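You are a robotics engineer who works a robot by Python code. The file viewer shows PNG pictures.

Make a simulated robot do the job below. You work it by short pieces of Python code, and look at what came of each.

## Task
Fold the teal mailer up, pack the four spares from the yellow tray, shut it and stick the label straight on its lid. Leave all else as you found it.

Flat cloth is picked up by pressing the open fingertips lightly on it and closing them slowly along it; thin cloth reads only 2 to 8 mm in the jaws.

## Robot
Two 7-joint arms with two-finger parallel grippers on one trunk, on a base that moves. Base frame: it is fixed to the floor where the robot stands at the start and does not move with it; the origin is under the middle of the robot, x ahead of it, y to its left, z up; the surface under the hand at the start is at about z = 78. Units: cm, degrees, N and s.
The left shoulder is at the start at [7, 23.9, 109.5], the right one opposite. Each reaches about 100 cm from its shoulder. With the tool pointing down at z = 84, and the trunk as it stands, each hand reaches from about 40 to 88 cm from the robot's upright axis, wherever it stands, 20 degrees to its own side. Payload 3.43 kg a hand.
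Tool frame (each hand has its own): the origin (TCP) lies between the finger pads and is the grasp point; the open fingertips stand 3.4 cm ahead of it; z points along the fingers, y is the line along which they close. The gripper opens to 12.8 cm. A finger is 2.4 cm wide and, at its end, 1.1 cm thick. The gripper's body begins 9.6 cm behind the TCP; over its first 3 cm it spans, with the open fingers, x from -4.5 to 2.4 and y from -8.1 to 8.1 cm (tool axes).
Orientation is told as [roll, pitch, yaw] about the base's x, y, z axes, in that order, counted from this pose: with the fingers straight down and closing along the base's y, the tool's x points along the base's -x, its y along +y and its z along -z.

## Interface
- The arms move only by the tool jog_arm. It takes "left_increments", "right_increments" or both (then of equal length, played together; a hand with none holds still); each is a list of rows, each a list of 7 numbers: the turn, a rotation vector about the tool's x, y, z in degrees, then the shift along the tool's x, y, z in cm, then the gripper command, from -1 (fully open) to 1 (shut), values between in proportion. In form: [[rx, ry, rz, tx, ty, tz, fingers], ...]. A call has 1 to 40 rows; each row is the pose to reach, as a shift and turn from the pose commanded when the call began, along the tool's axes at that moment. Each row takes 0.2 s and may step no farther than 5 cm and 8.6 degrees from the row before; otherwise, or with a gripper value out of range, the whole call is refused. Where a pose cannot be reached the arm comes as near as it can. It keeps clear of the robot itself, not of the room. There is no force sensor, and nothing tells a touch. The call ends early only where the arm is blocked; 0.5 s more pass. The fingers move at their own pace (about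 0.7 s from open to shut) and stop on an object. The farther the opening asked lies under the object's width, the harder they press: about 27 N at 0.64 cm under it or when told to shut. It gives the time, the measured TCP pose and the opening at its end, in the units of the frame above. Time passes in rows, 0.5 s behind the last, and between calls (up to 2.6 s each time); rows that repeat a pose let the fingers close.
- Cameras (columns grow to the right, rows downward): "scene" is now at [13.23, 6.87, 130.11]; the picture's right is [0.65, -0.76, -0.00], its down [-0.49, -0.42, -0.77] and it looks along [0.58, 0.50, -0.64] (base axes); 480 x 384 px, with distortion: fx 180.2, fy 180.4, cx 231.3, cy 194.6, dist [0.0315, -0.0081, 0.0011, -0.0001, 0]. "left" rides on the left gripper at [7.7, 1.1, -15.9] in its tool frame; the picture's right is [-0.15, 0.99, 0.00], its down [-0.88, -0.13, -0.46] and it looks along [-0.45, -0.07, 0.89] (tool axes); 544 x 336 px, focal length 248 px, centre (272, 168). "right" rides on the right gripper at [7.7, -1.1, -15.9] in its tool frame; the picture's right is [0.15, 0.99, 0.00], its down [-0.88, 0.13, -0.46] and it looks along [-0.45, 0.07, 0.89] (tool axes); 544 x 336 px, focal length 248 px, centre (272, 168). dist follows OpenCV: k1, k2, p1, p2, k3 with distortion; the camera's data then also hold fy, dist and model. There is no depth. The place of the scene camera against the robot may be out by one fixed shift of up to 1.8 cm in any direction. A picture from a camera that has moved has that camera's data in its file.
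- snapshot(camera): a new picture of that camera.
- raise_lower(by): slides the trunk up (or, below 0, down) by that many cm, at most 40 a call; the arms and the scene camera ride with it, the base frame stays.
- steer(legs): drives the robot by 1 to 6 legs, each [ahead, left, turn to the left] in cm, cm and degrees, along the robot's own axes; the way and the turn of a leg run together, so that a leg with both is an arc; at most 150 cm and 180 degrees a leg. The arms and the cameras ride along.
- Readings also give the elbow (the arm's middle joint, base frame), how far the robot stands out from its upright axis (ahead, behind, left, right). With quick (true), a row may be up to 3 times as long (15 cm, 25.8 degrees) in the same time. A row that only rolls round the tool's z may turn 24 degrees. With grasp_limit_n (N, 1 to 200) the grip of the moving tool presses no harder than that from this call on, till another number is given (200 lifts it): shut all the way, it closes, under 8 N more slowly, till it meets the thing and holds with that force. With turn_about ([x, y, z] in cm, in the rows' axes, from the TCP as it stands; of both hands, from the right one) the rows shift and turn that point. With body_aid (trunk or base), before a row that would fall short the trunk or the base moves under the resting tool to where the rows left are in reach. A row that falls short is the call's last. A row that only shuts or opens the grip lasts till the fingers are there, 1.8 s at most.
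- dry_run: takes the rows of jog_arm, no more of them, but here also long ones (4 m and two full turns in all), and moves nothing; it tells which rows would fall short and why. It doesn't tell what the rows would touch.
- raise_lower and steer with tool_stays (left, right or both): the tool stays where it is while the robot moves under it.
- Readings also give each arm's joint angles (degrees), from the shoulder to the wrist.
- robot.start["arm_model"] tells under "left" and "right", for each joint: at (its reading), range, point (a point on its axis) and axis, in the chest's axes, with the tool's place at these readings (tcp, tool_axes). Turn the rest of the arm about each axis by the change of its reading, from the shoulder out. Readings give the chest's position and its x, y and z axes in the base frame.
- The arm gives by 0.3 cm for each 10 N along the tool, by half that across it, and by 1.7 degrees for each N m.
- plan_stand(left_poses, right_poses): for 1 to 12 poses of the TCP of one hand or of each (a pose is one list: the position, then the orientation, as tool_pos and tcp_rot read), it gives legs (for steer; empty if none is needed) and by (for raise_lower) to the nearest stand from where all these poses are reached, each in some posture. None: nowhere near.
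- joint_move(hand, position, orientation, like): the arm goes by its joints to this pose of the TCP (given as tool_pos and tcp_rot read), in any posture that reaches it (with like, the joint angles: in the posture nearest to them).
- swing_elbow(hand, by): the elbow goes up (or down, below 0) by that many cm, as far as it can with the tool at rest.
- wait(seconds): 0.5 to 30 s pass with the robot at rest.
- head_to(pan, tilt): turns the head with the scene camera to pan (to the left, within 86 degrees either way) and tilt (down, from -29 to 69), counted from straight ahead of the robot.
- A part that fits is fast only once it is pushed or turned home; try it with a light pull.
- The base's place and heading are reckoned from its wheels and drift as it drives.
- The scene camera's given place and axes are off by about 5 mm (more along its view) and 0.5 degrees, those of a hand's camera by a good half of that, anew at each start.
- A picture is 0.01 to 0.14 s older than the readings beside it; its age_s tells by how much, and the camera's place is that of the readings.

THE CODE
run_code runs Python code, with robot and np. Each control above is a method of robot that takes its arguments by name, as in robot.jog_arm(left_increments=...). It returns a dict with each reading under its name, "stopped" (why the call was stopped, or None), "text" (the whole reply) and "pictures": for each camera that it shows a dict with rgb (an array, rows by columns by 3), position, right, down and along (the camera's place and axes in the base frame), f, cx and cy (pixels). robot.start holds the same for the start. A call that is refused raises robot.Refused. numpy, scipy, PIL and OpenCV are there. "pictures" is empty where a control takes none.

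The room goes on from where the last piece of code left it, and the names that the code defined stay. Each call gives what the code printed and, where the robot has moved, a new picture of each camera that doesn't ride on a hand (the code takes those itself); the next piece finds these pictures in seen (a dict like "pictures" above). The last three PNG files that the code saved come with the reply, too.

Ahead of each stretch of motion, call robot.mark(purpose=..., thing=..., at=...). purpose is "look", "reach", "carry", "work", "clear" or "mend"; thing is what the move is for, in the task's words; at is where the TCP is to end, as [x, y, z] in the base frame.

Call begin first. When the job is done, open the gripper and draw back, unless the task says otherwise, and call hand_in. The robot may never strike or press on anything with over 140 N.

Request:
begin()

```text
The code runs in /workdir/runs/start0.
time_s: 0.0
left_tool_pos: [46.12, 51.42, 99.26]
left_tcp_rot: [-0.1, 0.0, -0.1]
left_width: 12.8
left_joint angles: [73.9, 77.8, -48.4, 111.1, 96.3, -115.2, 33.4]
left_elbow: [18.58, 65.46, 108.52]
right_tool_pos: [57.88, 3.18, 93.63]
right_tcp_rot: [-0.1, 0.0, 0.0]
right_width: 12.79
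right_joint angles: [86.1, 10.3, -72.1, 93.1, -93.2, 107.3, -98.3]
right_elbow: [49.47, -28.41, 107.64]
trunk travel left (down, up): [-57.5, 36.5]
robot x, y, heading: [0.27, -0.41, -0.1]
stands out: [62.4, 29.9, 73.3, 35.4]
chest position: [0.32, 0.21, 109.49]
chest axes: [[1.0, 0.0, -0.0038], [0.0, 1.0, -0.002], [0.0038, 0.002, 1.0]]
head pan, tilt: [40.4, 39.8]
at 0 s; pictures: scene
```

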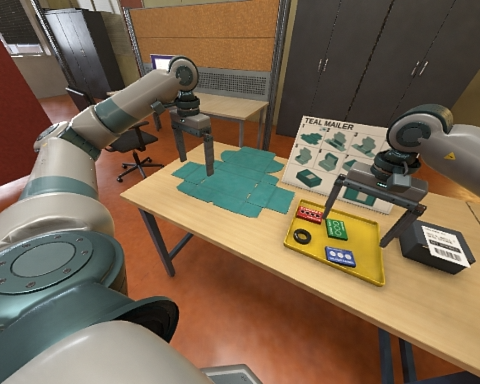

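```python
from PIL import Image
import cv2, json
print(robot.start.keys())
def save(p,name,s=1):
    im=Image.fromarray(p['rgb'] if isinstance(p,dict) else p)
    if s!=1: im=im.resize((int(im.width*s),int(im.height*s)),Image.LANCZOS)
    im.save(name)
r=robot.snapshot(camera='left'); print(r.keys()); L0=r['pictures']['left']
R0=robot.snapshot(camera='right')['pictures']['right']
S0=robot.start['pictures']['scene']
for p in (L0,R0,S0): print({k:v for k,v in p.items() if k!='rgb'})
save(S0,'s.png',3);save(L0,'l.png',2.5);save(R0,'r.png',2.5)
print(robot.start['arm_model'])
```

```text
dict_keys(['stopped', 'text', 'time_s', 'left_tool_pos', 'left_tcp_rot', 'left_width', 'left_joint angles', 'left_elbow', 'right_tool_pos', 'right_tcp_rot', 'right_width', 'right_joint angles', 'right_elbow', 'trunk travel left (down, up)', 'robot x, y, heading', 'stands out', 'chest position', 'chest axes', 'head pan, tilt', 'pictures', 'arm_model'])
dict_keys(['stopped', 'text', 'taken', 'pictures'])
{'position': array([ 38.41,  52.62, 115.1 ]), 'right': array([ 0.1478,  0.989 , -0.0019]), 'down': array([ 0.8815, -0.1309,  0.4537]), 'along': array([ 0.4485, -0.0687, -0.8911]), 'f': 248.0, 'cx': 272.0, 'cy': 168.0, 'age_s': 0.022}
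{'position': array([ 50.21,   1.97, 109.65]), 'right': array([-1.456e-01,  9.893e-01, -3.000e-04]), 'down': array([0.8813, 0.1299, 0.4543]), 'along': array([ 0.4494,  0.0659, -0.8909]), 'f': 248.0, 'cx': 272.0, 'cy': 168.0, 'age_s': 0.018}
{'position': array([ 13.23,   6.87, 130.11]), 'right': array([ 0.6487, -0.7611, -0.0009]), 'down': array([-0.4898, -0.4165, -0.7659]), 'along': array([ 0.5826,  0.4973, -0.6429]), 'f': 180.2, 'cx': 231.3, 'cy': 194.6, 'fy': 180.4, 'dist': array([ 0.0315, -0.0081,  0.0011, -0.0001,  0.    ]), 'model': 'radial', 'age_s': 0.024}
{'left': {'at': [73.89, 77.82, -48.38, 111.07, 96.32, -115.2, 33.42], 'range': [[-66.0, 170.0], [-23.0, 147.0], [-147.0, 147.0], [2.0, 144.0], [-164.0, 164.0], [-115.0, 115.0], [-172.0, 172.0]], 'point': [[6.59, 16.11, 0.09], [6.59, 23.72, 0.11], [9.2, 36.29, -0.61], [18.17, 65.08, -0.85], [27.93, 62.49, 4.12], [45.16, 51.06, 13.94], [45.19, 51.08, 8.44]], 'axis': [[0.0, -1.0, -0.002], [0.2739, -0.002, 0.9618], [-0.203, -0.9776, 0.0558], [0.4197, -0.1384, -0.8971], [-0.7525, 0.4996, -0.4291], [-0.5506, -0.8347, -0.0062], [-0.0065, -0.0032, 1.0]], 'slides': [False, False, False, False, False, False, False], 'tcp': [45.31, 51.13, -9.66], 'tool_axes': [[-1.0, -0.0001, -0.0065], [-0.0001, 1.0, 0.0032], [0.0065, 0.0032, -1.0]]}, 'right': {'at': [86.1, 10.26, -72.07, 93.11, -93.2, 107.31, -98.26], 'range': [[-66.0, 170.0], [-23.0, 147.0], [-147.0, 147.0], [2.0, 144.0], [-164.0, 164.0], [-115.0, 115.0], [-172.0, 172.0]], 'point': [[6.59, -16.55, 0.03], [6.59, -24.17, 0.01], [19.21, -26.45, -0.8], [49.27, -28.74, -1.74], [53.97, -18.98, 1.36], [57.06, 2.62, 8.25], [57.1, 2.64, 2.75]], 'axis': [[0.0, -1.0, -0.002], [-0.0642, 0.002, -0.9979], [0.982, -0.178, -0.0635], [0.0063, -0.3049, 0.9524], [0.1354, 0.9439, 0.3013], [-0.9896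, 0.1438, -0.0059], [0.0064, 0.003, -1.0]], 'slides': [False, False, False, False, False, False, False], 'tcp': [57.22, 2.69, -15.35], 'tool_axes': [[-1.0, 0.0001, -0.0064], [0.0001, 1.0, 0.003], [0.0064, 0.003, -1.0]]}}
at 0 s; pictures: s.png, l.png, r.png
```

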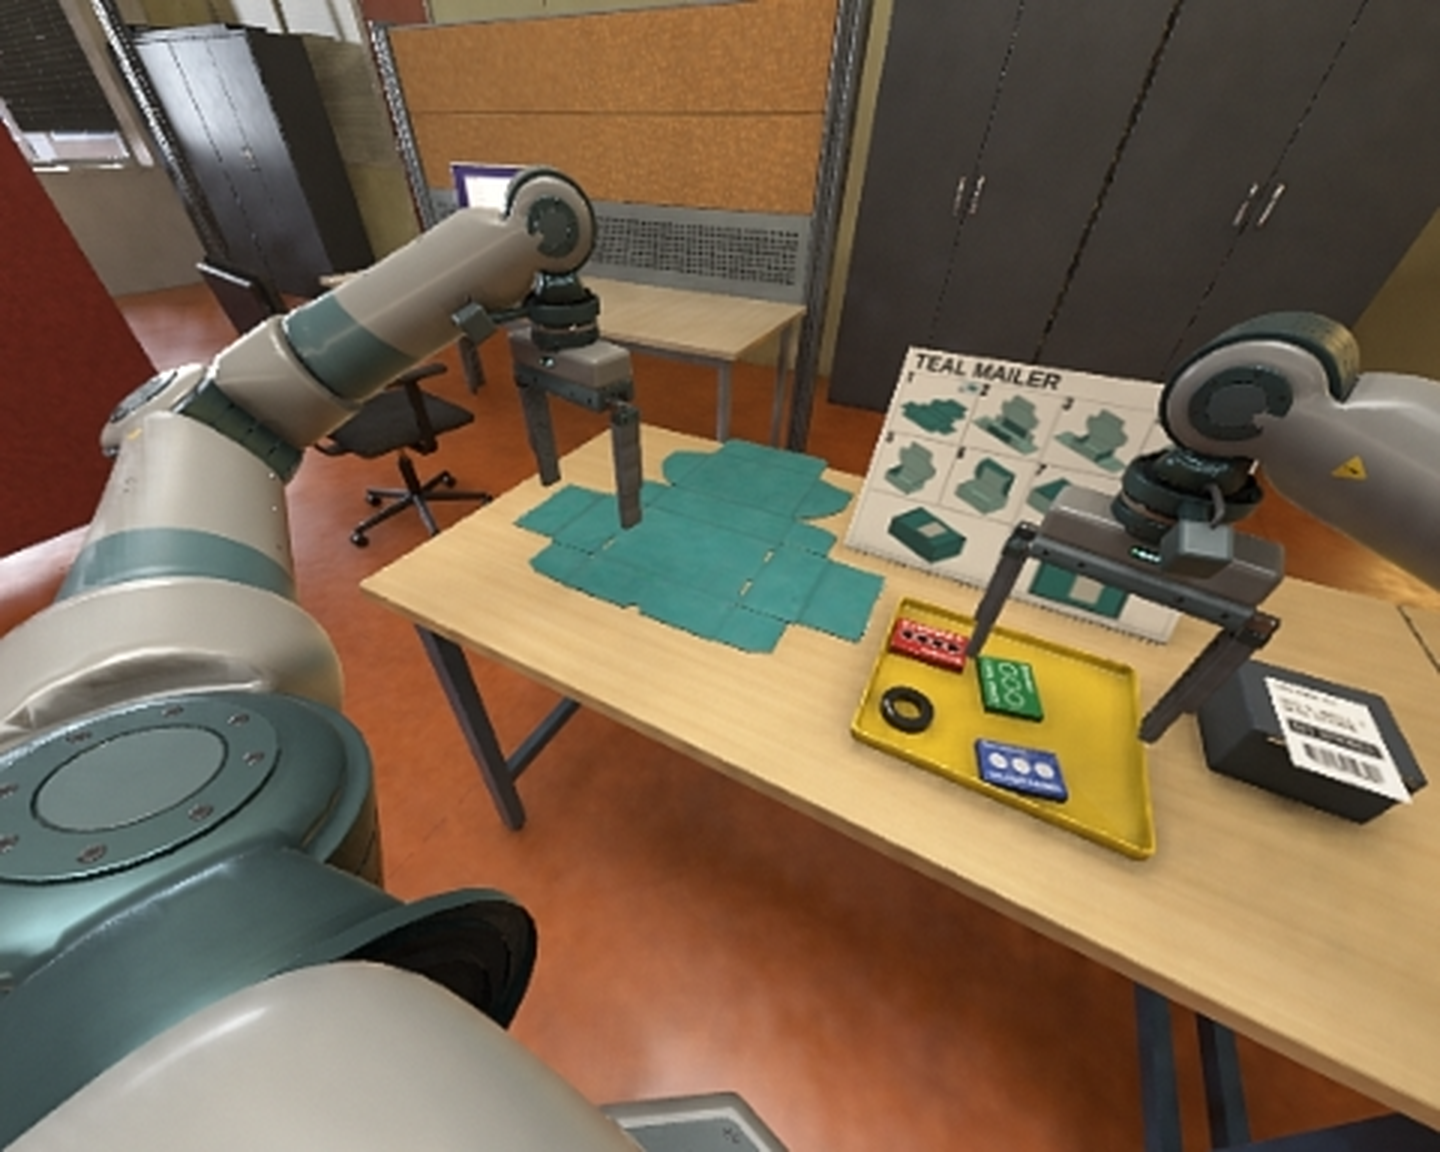

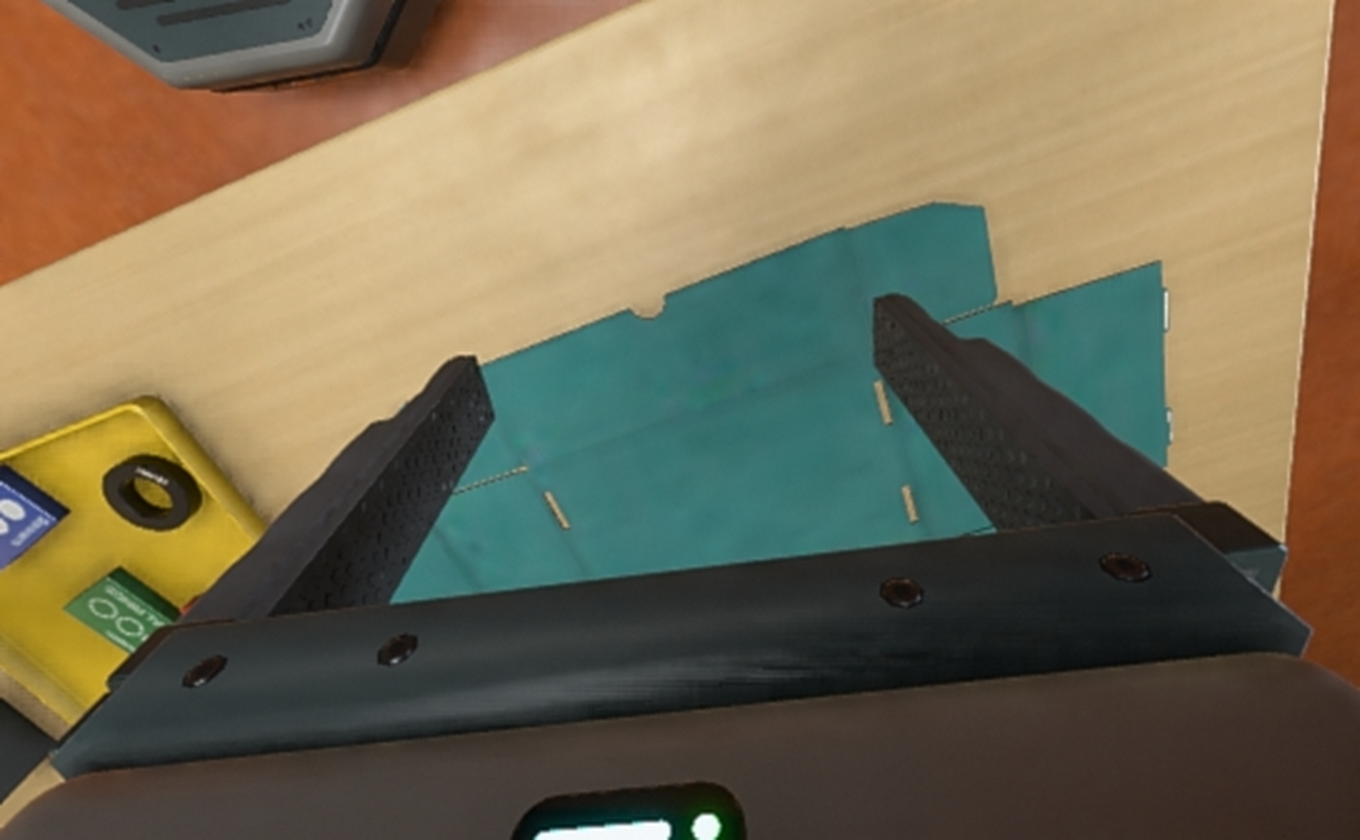

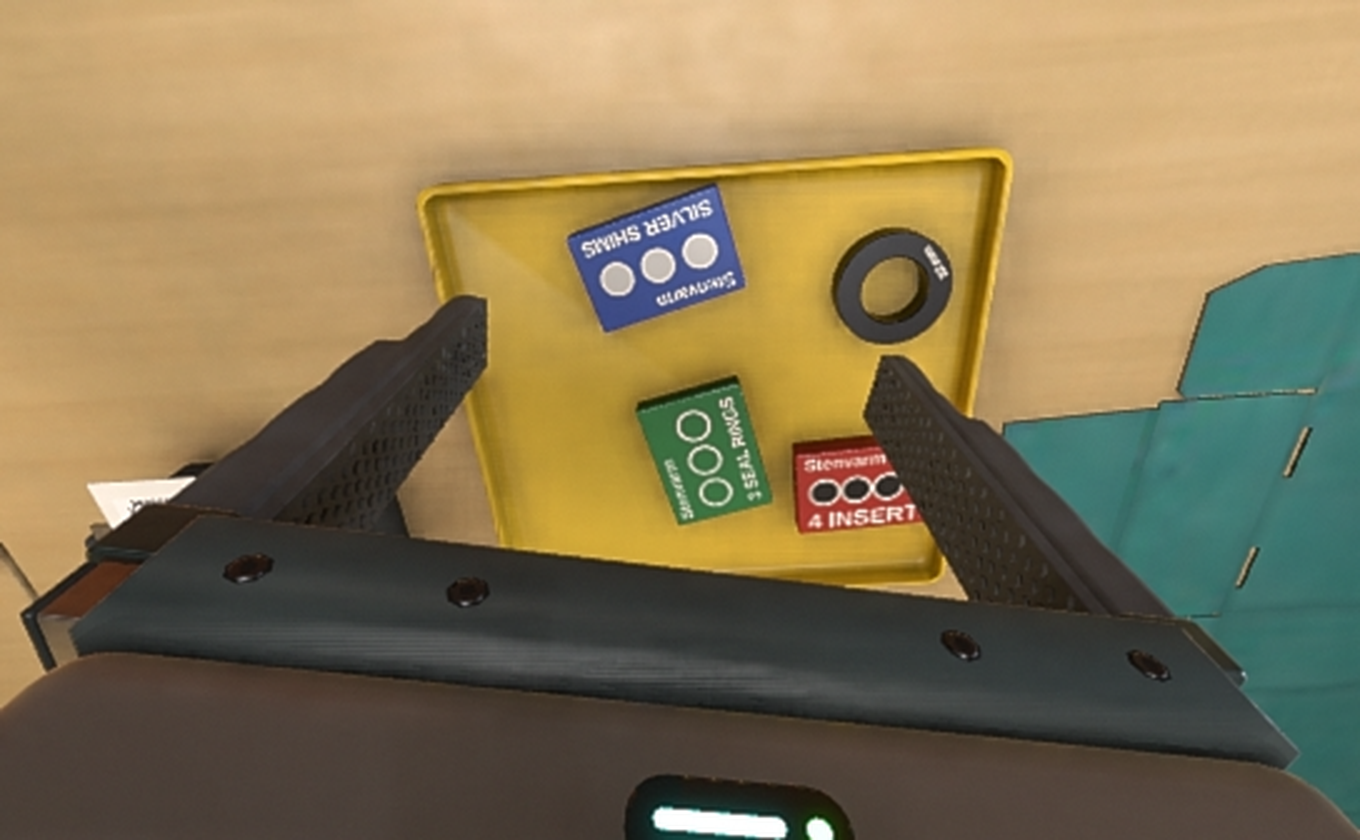

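```python
def proj(p,P):
    P=np.asarray(P,float); d=P-p['position']
    x=d@p['right']; y=d@p['down']; z=d@p['along']
    x=x/z;y=y/z
    if 'dist' in p and p['dist'] is not None:
        k1,k2,p1,p2,k3=p['dist']; r2=x*x+y*y
        f=1+k1*r2+k2*r2**2+k3*r2**3
        x,y=x*f+2*p1*x*y+p2*(r2+2*x*x), y*f+p1*(r2+2*y*y)+2*p2*x*y
    uv=np.stack([p['cx']+p['f']*x,p['cy']+p.get('fy',p['f'])*y],-1)
    return np.where((z>0)[...,None],uv,-1e4)
def ray(p,u,v):
    x=(u-p['cx'])/p['f'];y=(v-p['cy'])/p.get('fy',p['f'])
    if 'dist' in p and p['dist'] is not None:
        x,y=cv2.undistortPoints(np.array([[[x,y]]],float),np.eye(3),np.array(p['dist'],float))[0,0]
    d=p['right']*x+p['down']*y+p['along']; return d/np.linalg.norm(d)
def onz(p,u,v,z):
    d=ray(p,u,v); return p['position']+d*(z-p['position'][2])/d[2]
def tri(obs):
    A=np.zeros((3,3));b=np.zeros(3)
    for p,u,v in obs:
        d=ray(p,u,v);M=np.eye(3)-np.outer(d,d);A+=M;b+=M@p['position']
    X=np.linalg.solve(A,b)
    return X,[np.round(proj(p,X)-[u,v],1) for p,u,v in obs]
def ortho(p,z,x0,x1,y0,y1,s=12,name=None,grid=5):
    # image: up=+x, left=+y
    xs=x1-np.arange(int((x1-x0)*s))/s; ys=y1-np.arange(int((y1-y0)*s))/s
    X,Y=np.meshgrid(xs,ys,indexing='ij')
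    uv=proj(p,np.stack([X,Y,np.full_like(X,z)],-1)).astype(np.float32)
    im=cv2.remap(p['rgb'],uv[...,0],uv[...,1],cv2.INTER_CUBIC)
    if grid:
        ov=im.copy()
        for x in range(int(np.ceil(x0/grid))*grid,int(x1)+1,grid):
            r=int(round((x1-x)*s)); cv2.line(ov,(0,r),(im.shape[1],r),(255,255,255),1); cv2.putText(im,str(x),(2,r-2),0,0.45,(255,0,255),1);cv2.putText(ov,str(x),(2,r-2),0,0.45,(255,0,255),1)
        for y in range(int(np.ceil(y0/grid))*grid,int(y1)+1,grid):
            c=int(round((y1-y)*s)); cv2.line(ov,(c,0),(c,im.shape[0]),(255,255,255),1); cv2.putText(im,str(y),(c+2,12),0,0.45,(255,0,255),1);cv2.putText(ov,str(y),(c+2,12),0,0.45,(255,0,255),1)
        im=cv2.addWeighted(im,0.7,ov,0.3,0)
    if name: Image.fromarray(im).save(name)
    return im
def crop(p,u0,v0,u1,v1,s,name):
    im=Image.fromarray(p['rgb'][v0:v1,u0:u1]); im.resize((im.width*s,im.height*s),Image.BICUBIC).save(name)
crop(S0,275,108,405,220,9,'card.png')
ortho(S0,78,25,105,-35,85,11,'o1.png')
a=ortho(L0,78,30,80,-20,85,11);b=ortho(R0,78,30,80,-20,85,11)
Image.fromarray(np.vstack([a,b])).save('o2.png')
```

```text
at 0 s; pictures: card.png, o1.png, o2.png
```

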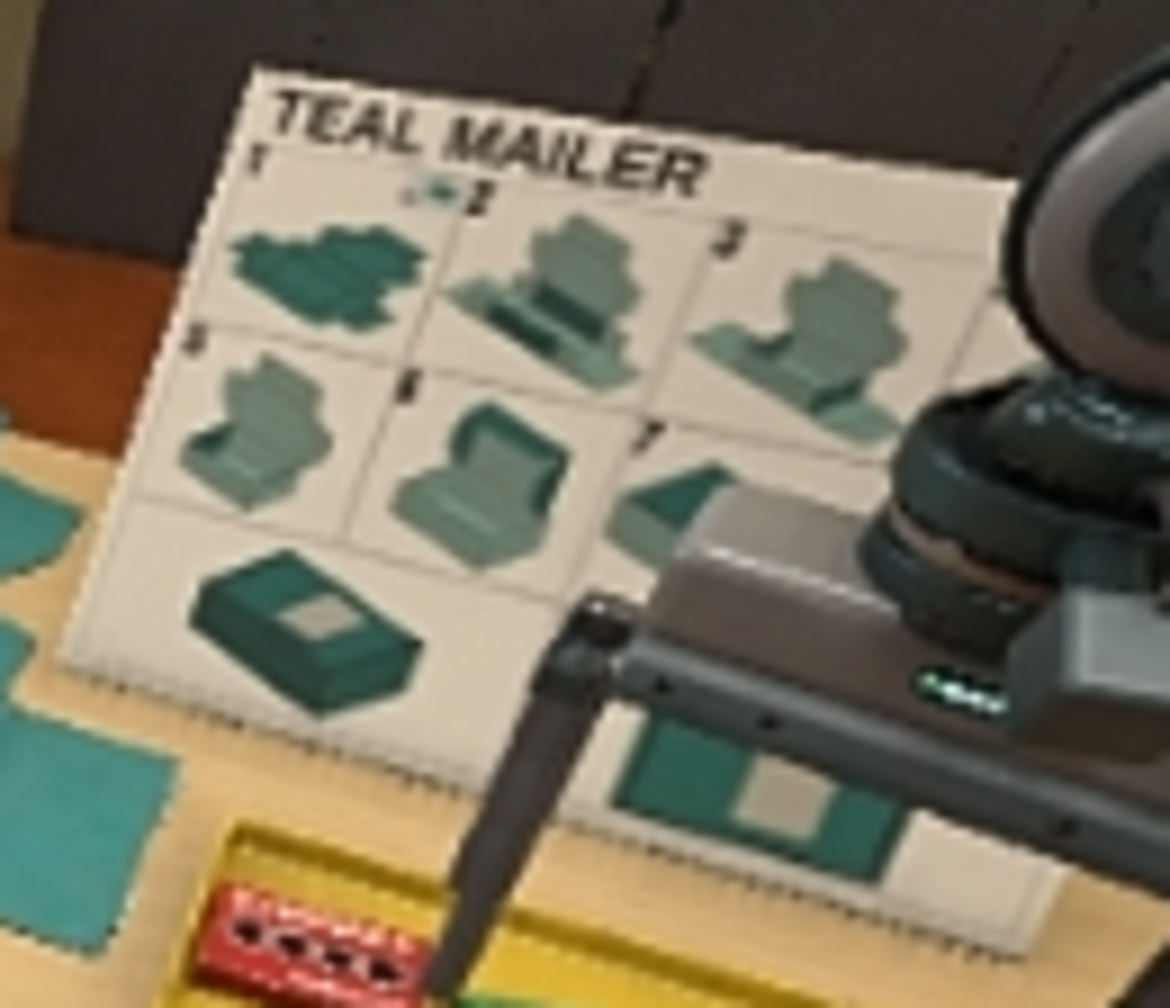

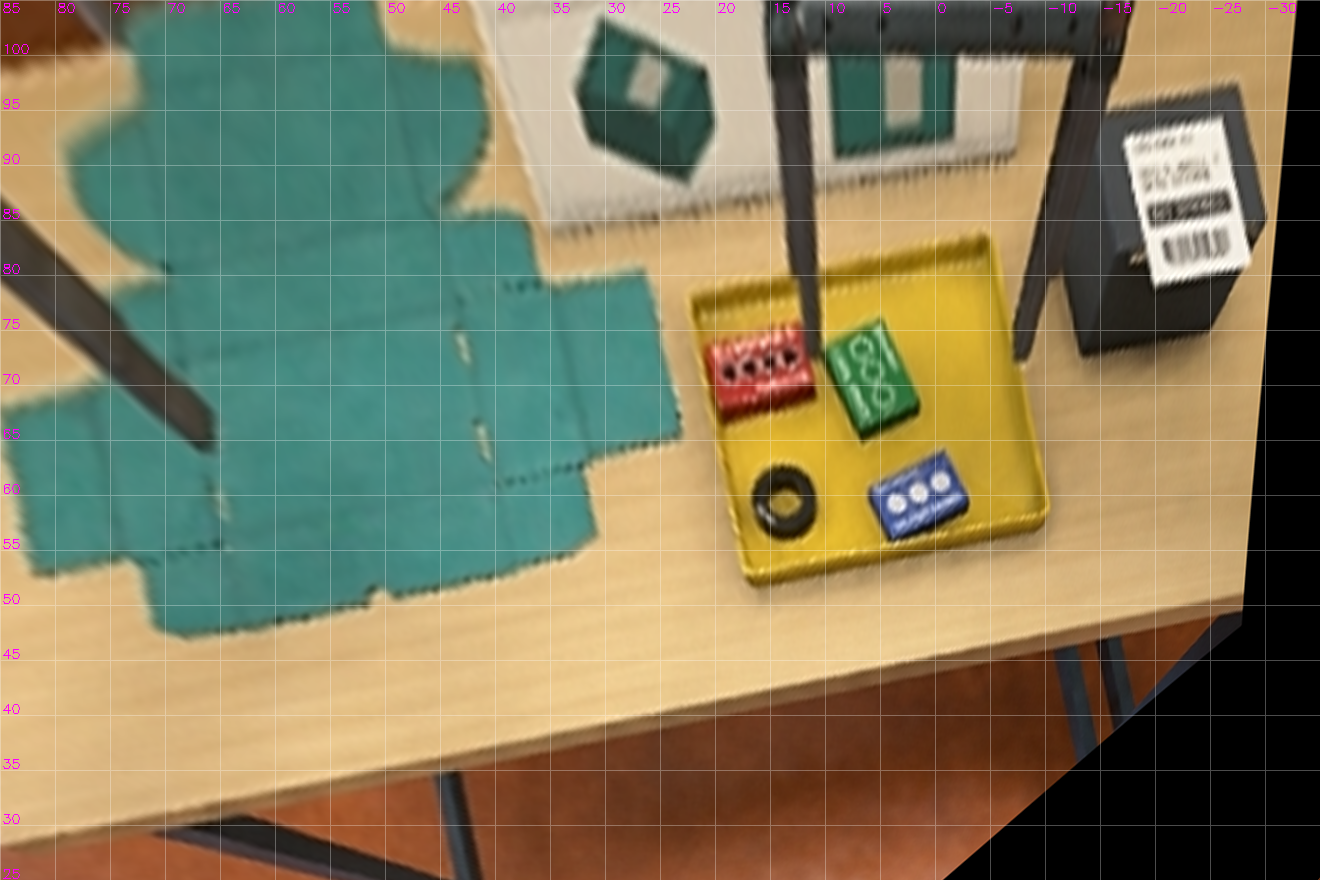

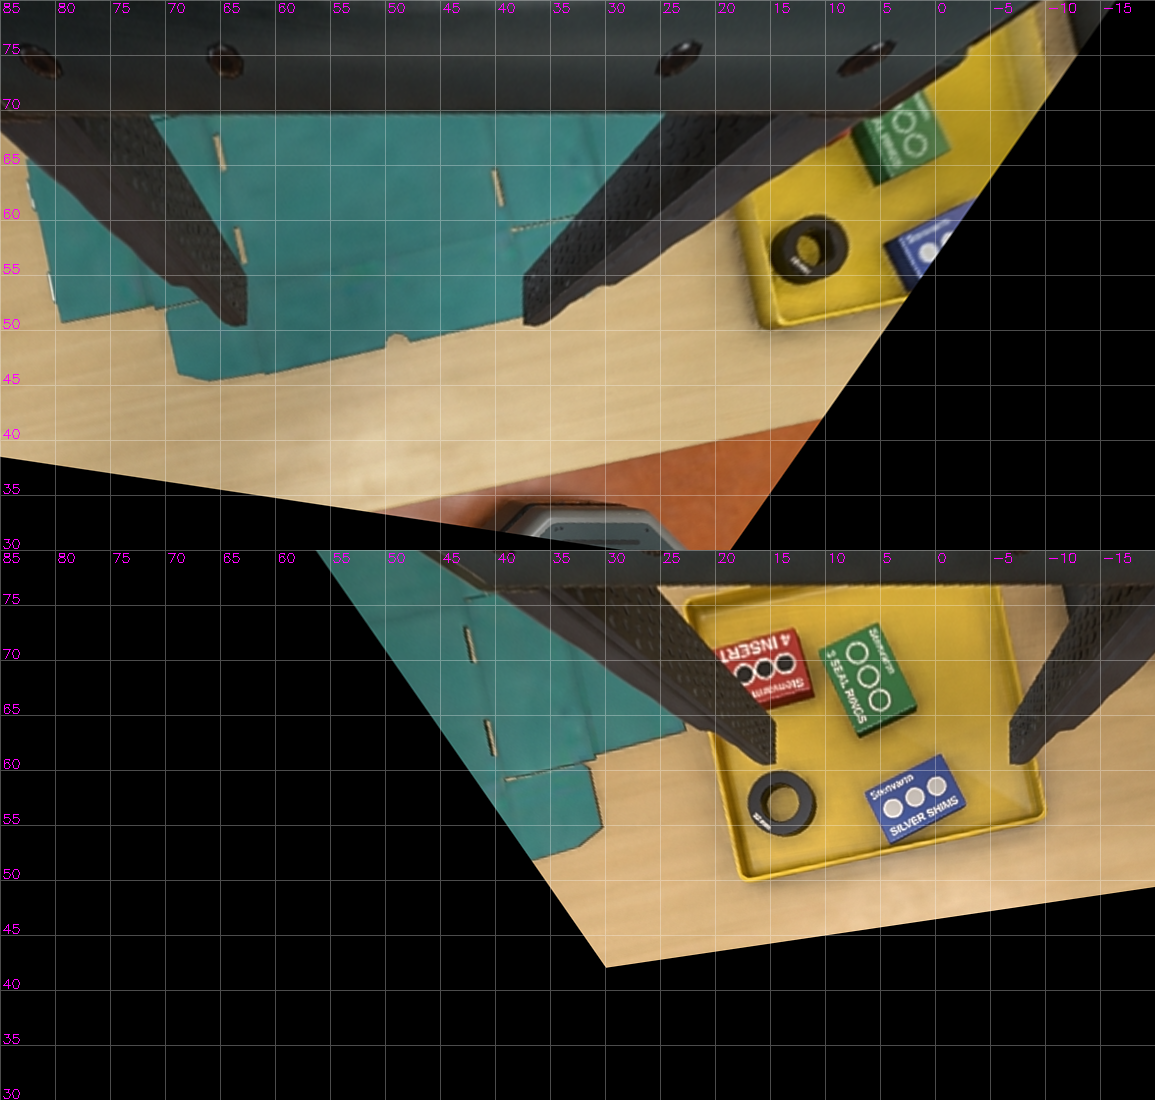

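```python
def cropg(p,u0,v0,u1,v1,s,name=None,g=10,gain=1.0):
    rgb=p['rgb'] if isinstance(p,dict) else p
    im=cv2.resize(rgb[v0:v1,u0:u1],None,fx=s,fy=s,interpolation=cv2.INTER_CUBIC)
    if gain!=1: im=np.clip(im.astype(float)*gain,0,255).astype(np.uint8)
    if g:
        for u in range(-(-u0//g)*g,u1,g):
            c=int((u-u0+0.5)*s); cv2.line(im,(c,0),(c,8),(255,0,255),1); 
            if (u//g)%2==0 or g*s>45: cv2.putText(im,str(u),(c-12,20),0,0.4,(255,0,255),1)
            for v in range(-(-v0//g)*g,v1,g):
                cv2.circle(im,(c,int((v-v0+0.5)*s)),1,(255,0,255),-1)
        for v in range(-(-v0//g)*g,v1,g):
            r=int((v-v0+0.5)*s); cv2.line(im,(0,r),(8,r),(255,0,255),1); cv2.putText(im,str(v),(10,r+4),0,0.4,(255,0,255),1)
    if name: Image.fromarray(im).save(name)
    return im
cropg(L0,320,70,490,230,7,'a.png')
cropg(L0,140,100,290,250,7,'b.png')
cropg(R0,390,90,544,290,6,'c.png')
```

```text
at 0 s; pictures: a.png, b.png, c.png
```

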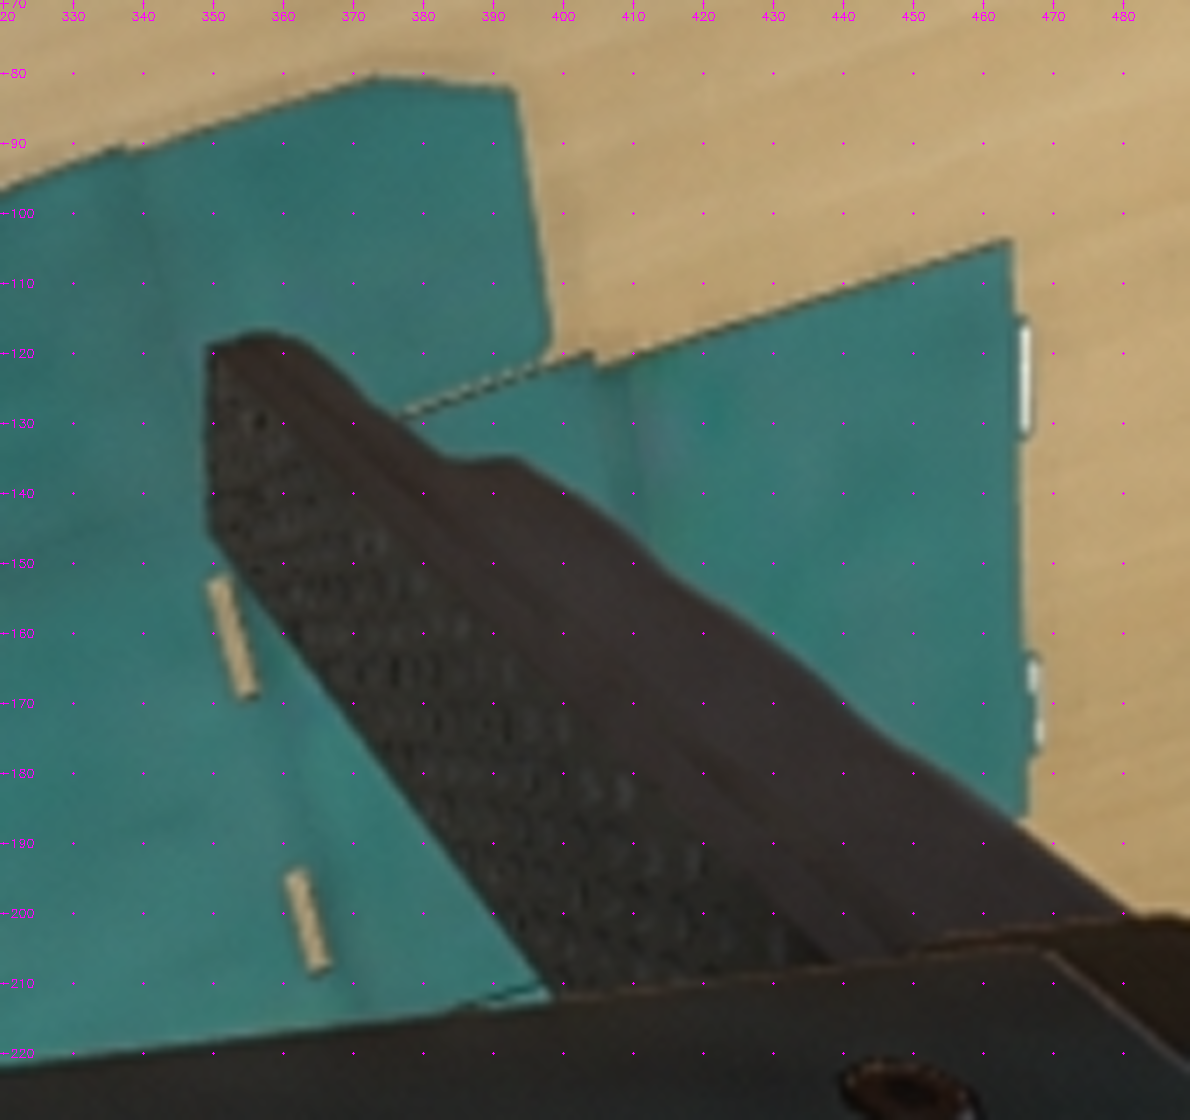

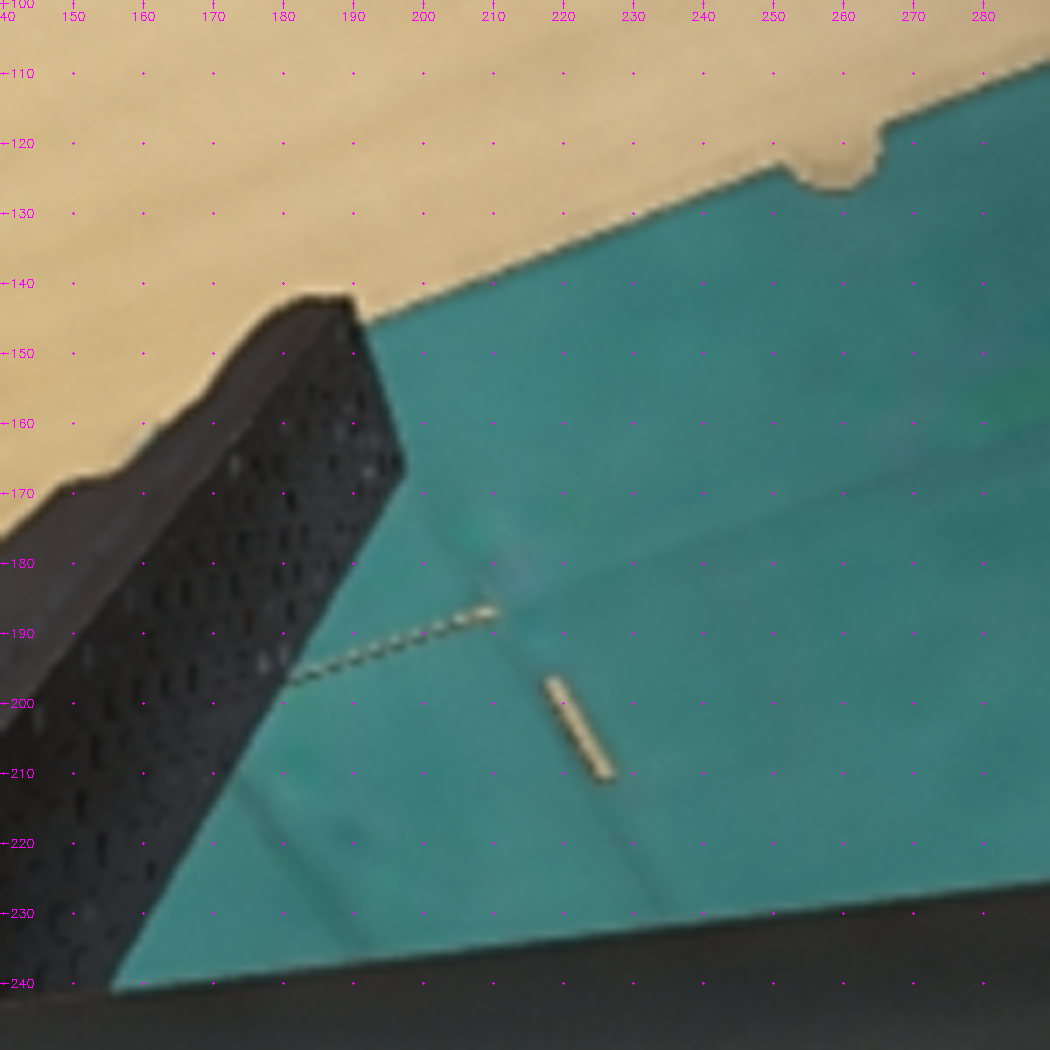

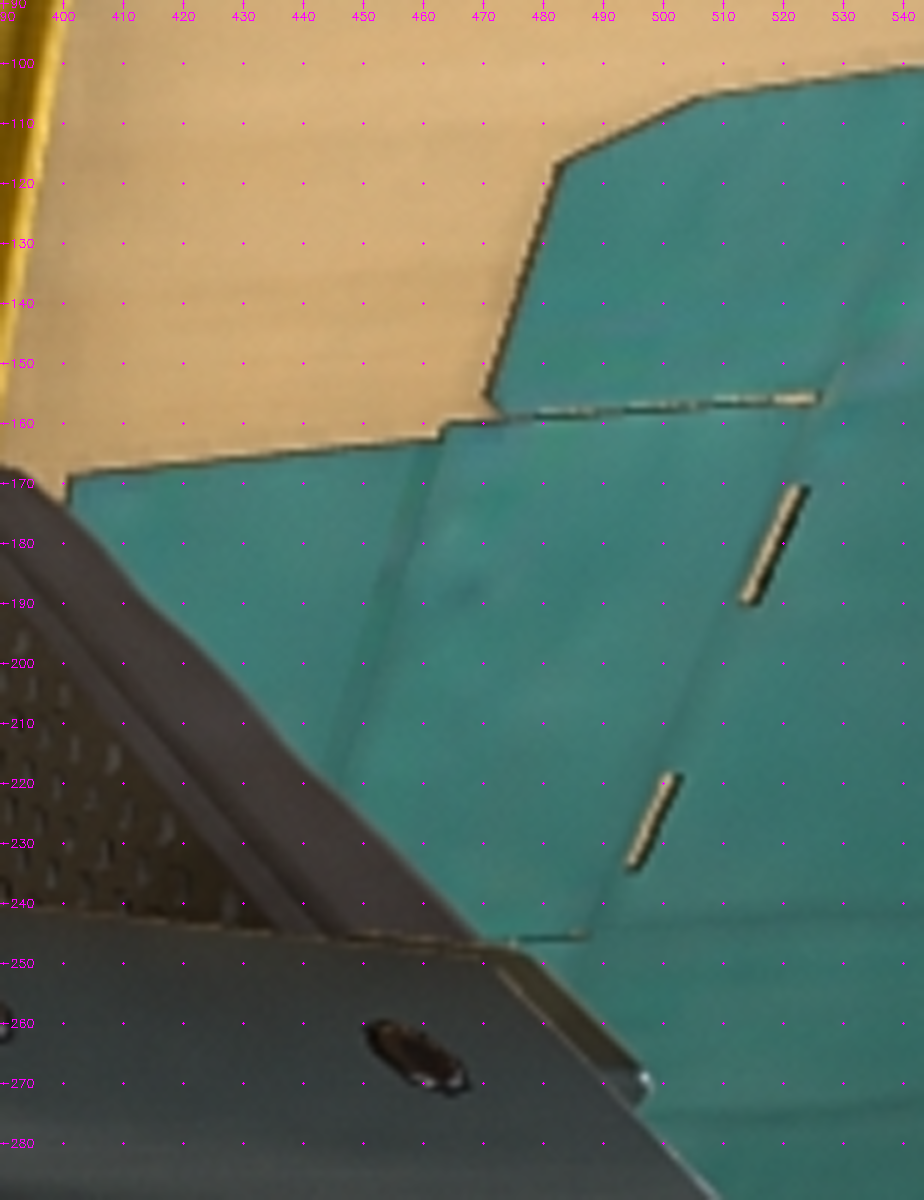

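```python
for o in [[(L0,210.5,186.5),(R0,526.5,155.7)],[(L0,218.3,196.3),(R0,522.7,170.3)],[(L0,226.2,210.7),(R0,514,190.2)]]:
    print(tri(o))
def P(p,pts,z):
    for n,(u,v) in pts.items(): print(n,np.round(onz(p,u,v,z),2))
ptsL={'fr_corner':(210.5,186.5),'slotR1a':(218.3,196.3),'slotR1b':(226.2,210.7),'slotL1a':(350.7,152),'slotL1b':(355,169),'slotL2a':(361.7,193.7),'slotL2b':(365.2,208.2),'notchR':(251.3,123),'notchL':(265.7,117.5),'frontL':(337,90.5),'earL1':(373,80.5),'earL2':(393,82.3),'earL3':(398.3,119),'sideLtop':(404,119.8),'innerL_front':(464,103.7),'tab1a':(466.7,114.5),'tab1b':(467,131.7),'tab2a':(468,163),'tab2b':(468.5,177.3),'innerL_back':(466.3,186)}
P(L0,ptsL,78.3)
ptsR={'fr_corner':(526.5,155.7),'slotR1a':(522.7,170.3),'slotR1b':(514,190.2),'slotR2a':(501.7,218.3),'slotR2b':(494.8,234.6),'br_corner':(488,245.3),'earR1':(505.5,105.7),'earR2':(482,116.5),'earR3':(470.3,155.5),'sideRtop':(463,160),'innerR_front':(400.8,168.7)}
P(R0,ptsR,78.3)
cropg(S0,160,135,305,230,9,'a.png')
```

```text
(array([58.93991053, 38.73894408, 78.36206203]), [array([0.1, 0.3]), array([-0. , -0.3])])
(array([61.10925184, 39.5783956 , 78.36277194]), [array([0.1, 0.3]), array([-0. , -0.4])])
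(array([64.34687652, 40.2484689 , 78.40002347]), [array([0.1, 0.3]), array([-0.1, -0.4])])
fr_corner [58.92 38.72 78.3 ]
slotR1a [61.09 39.56 78.3 ]
slotR1b [64.36 40.22 78.3 ]
slotL1a [55.93 62.75 78.3 ]
slotL1b [59.15 63.44 78.3 ]
slotL2a [64.26 64.62 78.3 ]
slotL2b [67.5  65.29 78.3 ]
notchR [48.85 47.8  78.3 ]
notchL [48.34 50.11 78.3 ]
frontL [45.95 60.86 78.3 ]
earL1 [45.33 65.92 78.3 ]
earL2 [45.99 68.73 78.3 ]
earL3 [51.52 69.89 78.3 ]
sideLtop [51.77 70.76 78.3 ]
innerL_front [50.59 79.25 78.3 ]
tab1a [52.32 79.96 78.3 ]
tab1b [55.13 80.56 78.3 ]
tab2a [60.75 81.82 78.3 ]
tab2b [63.57 82.46 78.3 ]
innerL_back [65.31 82.44 78.3 ]
fr_corner [59.   38.84 78.3 ]
slotR1a [61.18 39.69 78.3 ]
slotR1b [64.45 40.41 78.3 ]
slotR2a [69.56 41.54 78.3 ]
slotR2b [72.84 42.3  78.3 ]
br_corner [75.19 42.46 78.3 ]
earR1 [53.05 32.05 78.3 ]
earR2 [54.76 29.86 78.3 ]
earR3 [60.11 31.14 78.3 ]
sideRtop [60.9  30.48 78.3 ]
innerR_front [63.47 22.41 78.3 ]
at 0 s; pictures: a.png
```

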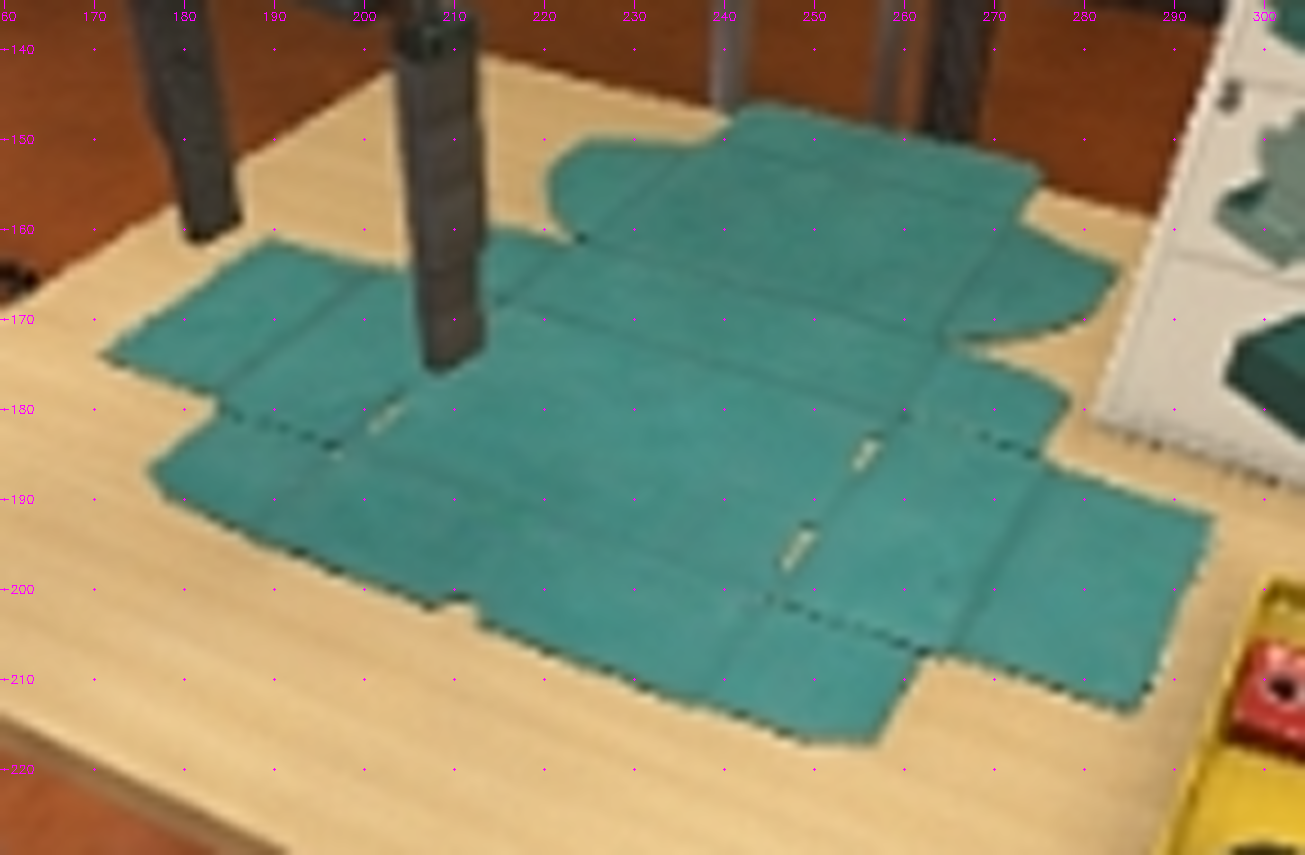

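```python
from scipy.spatial.transform import Rotation as Rot, Slerp
from scipy.optimize import least_squares
np.set_printoptions(precision=2,suppress=True,linewidth=160)
AM=robot.start['arm_model']
R_DOWN=np.diag([-1.,1,-1])
def rpy2R(rpy): return Rot.from_euler('xyz',rpy,degrees=True).as_matrix()@R_DOWN
def R2rpy(R): return Rot.from_matrix(R@R_DOWN).as_euler('xyz',degrees=True)
def rv(axis,deg): 
    a=np.asarray(axis,float); return Rot.from_rotvec(a/np.linalg.norm(a)*np.radians(deg)).as_matrix()
def _rod(a,t):
    K=np.array([[0,-a[2],a[1]],[a[2],0,-a[0]],[-a[1],a[0],0]]); return np.eye(3)+np.sin(t)*K+(1-np.cos(t))*K@K
for h in AM:
    m=AM[h]; m['_p']=np.array(m['point']); ax=np.array(m['axis']); m['_a']=ax/np.linalg.norm(ax,axis=1)[:,None]
    U,_,Vt=np.linalg.svd(np.array(m['tool_axes']).T); m['_R']=U@Vt; m['_rng']=np.array(m['range'])
def fk(h,q):
    m=AM[h]; R=np.eye(3); t=np.zeros(3); pts=[];axs=[]
    for i in range(7):
        p=m['_p'][i]; pts.append(R@p+t); axs.append(R@m['_a'][i])
        Ri=_rod(m['_a'][i],np.radians(q[i]-m['at'][i]))
        t=t+R@(p-Ri@p); R=R@Ri
    return R@np.array(m['tcp'])+t, R@m['_R'], np.array(pts), np.array(axs)
def ik(h,p,R,q0,it=60,center=0.0):
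    m=AM[h]; q=np.array(q0,float); lo,hi=m['_rng'].T
    for k in range(it):
        pp,RR,pts,axs=fk(h,q)
        e=np.r_[p-pp,20*Rot.from_matrix(R@RR.T).as_rotvec()]
        J=np.vstack([np.cross(axs,pp-pts).T,20*axs.T])
        W=np.ones(7)
        for _ in range(3):
            Jw=J*W; Ji=Jw.T@np.linalg.inv(Jw@Jw.T+1.0*np.eye(6))
            dq=Ji@e
            if center and k<it-10:
                x=(q-(lo+hi)/2)/((hi-lo)/2); g=-center*x**5
                dq=dq+(np.eye(7)-Ji@Jw)@(g*W)
            dq=np.degrees(dq); bad=((q+dq<lo)&(q<=lo+1e-6))|((q+dq>hi)&(q>=hi-1e-6))
            if not bad.any(): break
            W[bad]=0
        n=np.abs(dq).max(); 
        if n>15: dq*=15/n
        q=np.clip(q+dq,lo,hi)
        if not center and np.linalg.norm(e)<0.01: break
    pp,RR,pts,axs=fk(h,q); err=np.linalg.norm(np.r_[p-pp,20*Rot.from_matrix(R@RR.T).as_rotvec()])
    return q,err,np.min(np.minimum(q-lo,hi-q)),pts
Z=[0,0,1];X=[1,0,0];Y=[0,1,0]
qL=robot.start['left_joint angles'];qR=robot.start['right_joint angles']
tests={'hold c':([0,0,3.4],R_DOWN),'front yaw90':([-12,0,3.4],rv(Z,90)@R_DOWN),'front yaw-90':([-12,0,3.4],rv(Z,-90)@R_DOWN),
 'side':([0,26,3.4],R_DOWN),'dust':([27,17,3.4],R_DOWN),'high':([0,12,22],R_DOWN),'tiltin45':([0,12,10],rv(X,45)@R_DOWN),'tiltout45':([0,14,8],rv(X,-45)@R_DOWN),'lidhigh':([8,14,24],rv(X,-80)@R_DOWN),'label':([0,70,12],R_DOWN)}
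Mir=np.diag([1,-1,1.])
for D in (55,62):
  for ch in (109.5,120,130):
    print('D',D,'chest',ch)
    for h,q0 in (('left',qL),('right',qR)):
        out=[]
        for n,(p,R) in tests.items():
            p=np.array(p,float)+[D,0,78.2-ch]
            if h=='right': p=Mir@p; R=Mir@R@Mir
            q,e,mg,pts=ik(h,p,R,q0,center=0.3)
            out.append(f"{n}:{'X%.0f'%e if e>0.3 else '%.0f'%mg}")
        print('  ',h,' '.join(out))
print(onz(S0,0,185,0),onz(S0,22,177,0),onz(S0,171,275,0),onz(S0,120,194,78.2),onz(S0,205,141,78.2),onz(S0,288,159,78.2))
```

```text
D 55 chest 109.5
   left hold c:33 front yaw90:X4 front yaw-90:22 side:30 dust:26 high:26 tiltin45:13 tiltout45:33 lidhigh:36 label:19
   right hold c:36 front yaw90:23 front yaw-90:8 side:32 dust:13 high:27 tiltin45:14 tiltout45:33 lidhigh:34 label:X3
D 55 chest 120
   left hold c:34 front yaw90:X1 front yaw-90:27 side:34 dust:9 high:30 tiltin45:13 tiltout45:38 lidhigh:37 label:29
   right hold c:38 front yaw90:27 front yaw-90:9 side:36 dust:4 high:32 tiltin45:15 tiltout45:35 lidhigh:23 label:X3
D 55 chest 130
   left hold c:35 front yaw90:0 front yaw-90:33 side:38 dust:X3 high:32 tiltin45:13 tiltout45:47 lidhigh:36 label:37
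   right hold c:36 front yaw90:35 front yaw-90:9 side:44 dust:X3 high:35 tiltin45:15 tiltout45:24 lidhigh:11 label:X3
D 62 chest 109.5
   left hold c:31 front yaw90:X1 front yaw-90:34 side:30 dust:X5 high:24 tiltin45:10 tiltout45:43 lidhigh:32 label:20
   right hold c:35 front yaw90:34 front yaw-90:X2 side:32 dust:X4 high:26 tiltin45:11 tiltout45:35 lidhigh:26 label:X4
D 62 chest 120
   left hold c:34 front yaw90:0 front yaw-90:34 side:34 dust:X6 high:29 tiltin45:11 tiltout45:47 lidhigh:32 label:28
   right hold c:35 front yaw90:37 front yaw-90:X0 side:39 dust:X6 high:31 tiltin45:13 tiltout45:27 lidhigh:16 label:X4
D 62 chest 130
   left hold c:34 front yaw90:8 front yaw-90:34 side:38 dust:X8 high:32 tiltin45:12 tiltout45:49 lidhigh:31 label:35
   right hold c:33 front yaw90:38 front yaw-90:0 side:43 dust:X9 high:35 tiltin45:14 tiltout45:17 lidhigh:4 label:X5
[-30.06 324.79   0.  ] [-10.51 327.06   0.  ] [33.36 81.96  0.  ] [28.49 85.11 78.2 ] [92.32 98.21 78.2 ] [106.24  42.78  78.2 ]
at 0 s; pictures: none, as the robot has not moved
```

```python
for f in np.linspace(0,1,5):
    th=12.65*f; base=np.array([0.3+10.8*f,-0.4+39*f+0.6,109.5]); Rb=rv(Z,th)
    q,e,mg,pts=ik('right',Rb.T@(np.array(robot.start['right_tool_pos'])-base),Rb.T@R_DOWN,qR if f==0 else q)
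    print(f,q,round(e,2),round(mg))
```

```text
0.0 [ 85.84   9.75 -72.46  91.86 -93.52 107.07 -99.02] 0.0 8
0.25 [ 83.51  26.72 -69.2  108.52 -89.71 108.91 -96.02] 0.0 6
0.5 [ 81.04  44.48 -65.14 120.83 -85.76 109.34 -97.97] 0.0 6
0.75 [  77.76   64.1   -60.71  128.64  -82.48  107.74 -106.15] 0.0 7
1.0 [  73.28   85.89  -58.01  131.18  -80.6   102.49 -121.38] 0.0 13
at 0 s; pictures: none, as the robot has not moved
```

```python
robot.mark(purpose='reach',thing='teal mailer',at=[46,51,99])
ST=robot.steer(legs=[[15.05,37.65,12.65]],tool_stays='right')
print(ST['text'])
ST=robot.head_to(pan=-8,tilt=44)
print(ST['text'])
```

```text
time_s: 8.9
left_tool_pos: [44.37, 99.92, 99.3]
left_tcp_rot: [-0.1, 0.1, 12.9]
left_width: 12.8
left_joint angles: [73.8, 77.7, -48.5, 110.6, 96.2, -115.2, 33.1]
left_elbow: [14.49, 107.36, 108.22]
right_tool_pos: [58.37, 3.83, 93.72]
right_tcp_rot: [0.2, -0.1, 0.2]
right_width: 12.79
right_joint angles: [72.0, 86.7, -56.3, 131.4, -80.4, 102.2, -121.9]
right_elbow: [38.03, -22.62, 109.44]
trunk travel left (down, up): [-57.5, 36.5]
robot x, y, heading: [11.26, 39.41, 12.8]
stands out: [51.9, 29.9, 73.0, 74.1]
chest position: [11.23, 39.64, 109.53]
chest axes: [[0.9747, 0.2236, -0.0023], [-0.2236, 0.9747, 0.0002], [0.0022, 0.0004, 1.0]]
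head pan, tilt: [40.4, 39.8]
time_s: 10.4
left_tool_pos: [44.38, 99.94, 99.28]
left_tcp_rot: [-0.2, 0.1, 12.9]
left_width: 12.8
left_joint angles: [73.8, 77.7, -48.5, 110.6, 96.2, -115.2, 33.1]
left_elbow: [14.49, 107.36, 108.22]
right_tool_pos: [58.37, 3.85, 93.73]
right_tcp_rot: [0.1, -0.1, 0.2]
right_width: 12.79
right_joint angles: [72.0, 86.7, -56.3, 131.4, -80.4, 102.2, -121.9]
right_elbow: [37.91, -22.64, 109.41]
trunk travel left (down, up): [-57.5, 36.5]
robot x, y, heading: [11.26, 39.4, 12.8]
stands out: [51.9, 29.9, 73.0, 74.1]
chest position: [11.23, 39.66, 109.53]
chest axes: [[0.9747, 0.2236, -0.0024], [-0.2236, 0.9747, -0.0001], [0.0023, 0.0006, 1.0]]
head pan, tilt: [-8.1, 44.1]
at 10 s; pictures: scene
```

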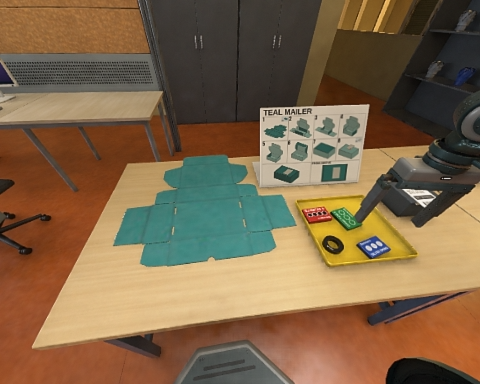

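```python
def snap(c,n=1):
    ps=[robot.snapshot(camera=c)['pictures'][c] for _ in range(n)]
    p=dict(ps[-1]); p['rgb']=np.mean([q['rgb'].astype(float) for q in ps],0).round().astype(np.uint8); return p
S1=snap('scene',6); R1=snap('right',2); L1=snap('left')
print({k:v for k,v in S1.items() if k!='rgb'})
im=Image.fromarray(S1['rgb'][100:192,252:374]); im.resize((im.width*11,im.height*11),Image.LANCZOS).save('card.png')
cropg(S1,105,148,305,272,7,'a.png')
a=ortho(R0,78.3,45,80,-20,50,16);b=ortho(R1,78.3,45,80,-20,50,16)
Image.fromarray(np.vstack([a,b])).save('o2.png')
```

```text
{'position': array([ 25.88,  41.6 , 129.39]), 'right': array([ 0.08, -1.  ,  0.  ]), 'down': array([-0.69, -0.06, -0.72]), 'along': array([ 0.71,  0.06, -0.7 ]), 'f': 180.2, 'cx': 231.3, 'cy': 194.6, 'fy': 180.4, 'dist': array([ 0.03, -0.01,  0.  , -0.  ,  0.  ]), 'model': 'radial', 'age_s': 0.018}
at 10 s; pictures: card.png, a.png, o2.png
```

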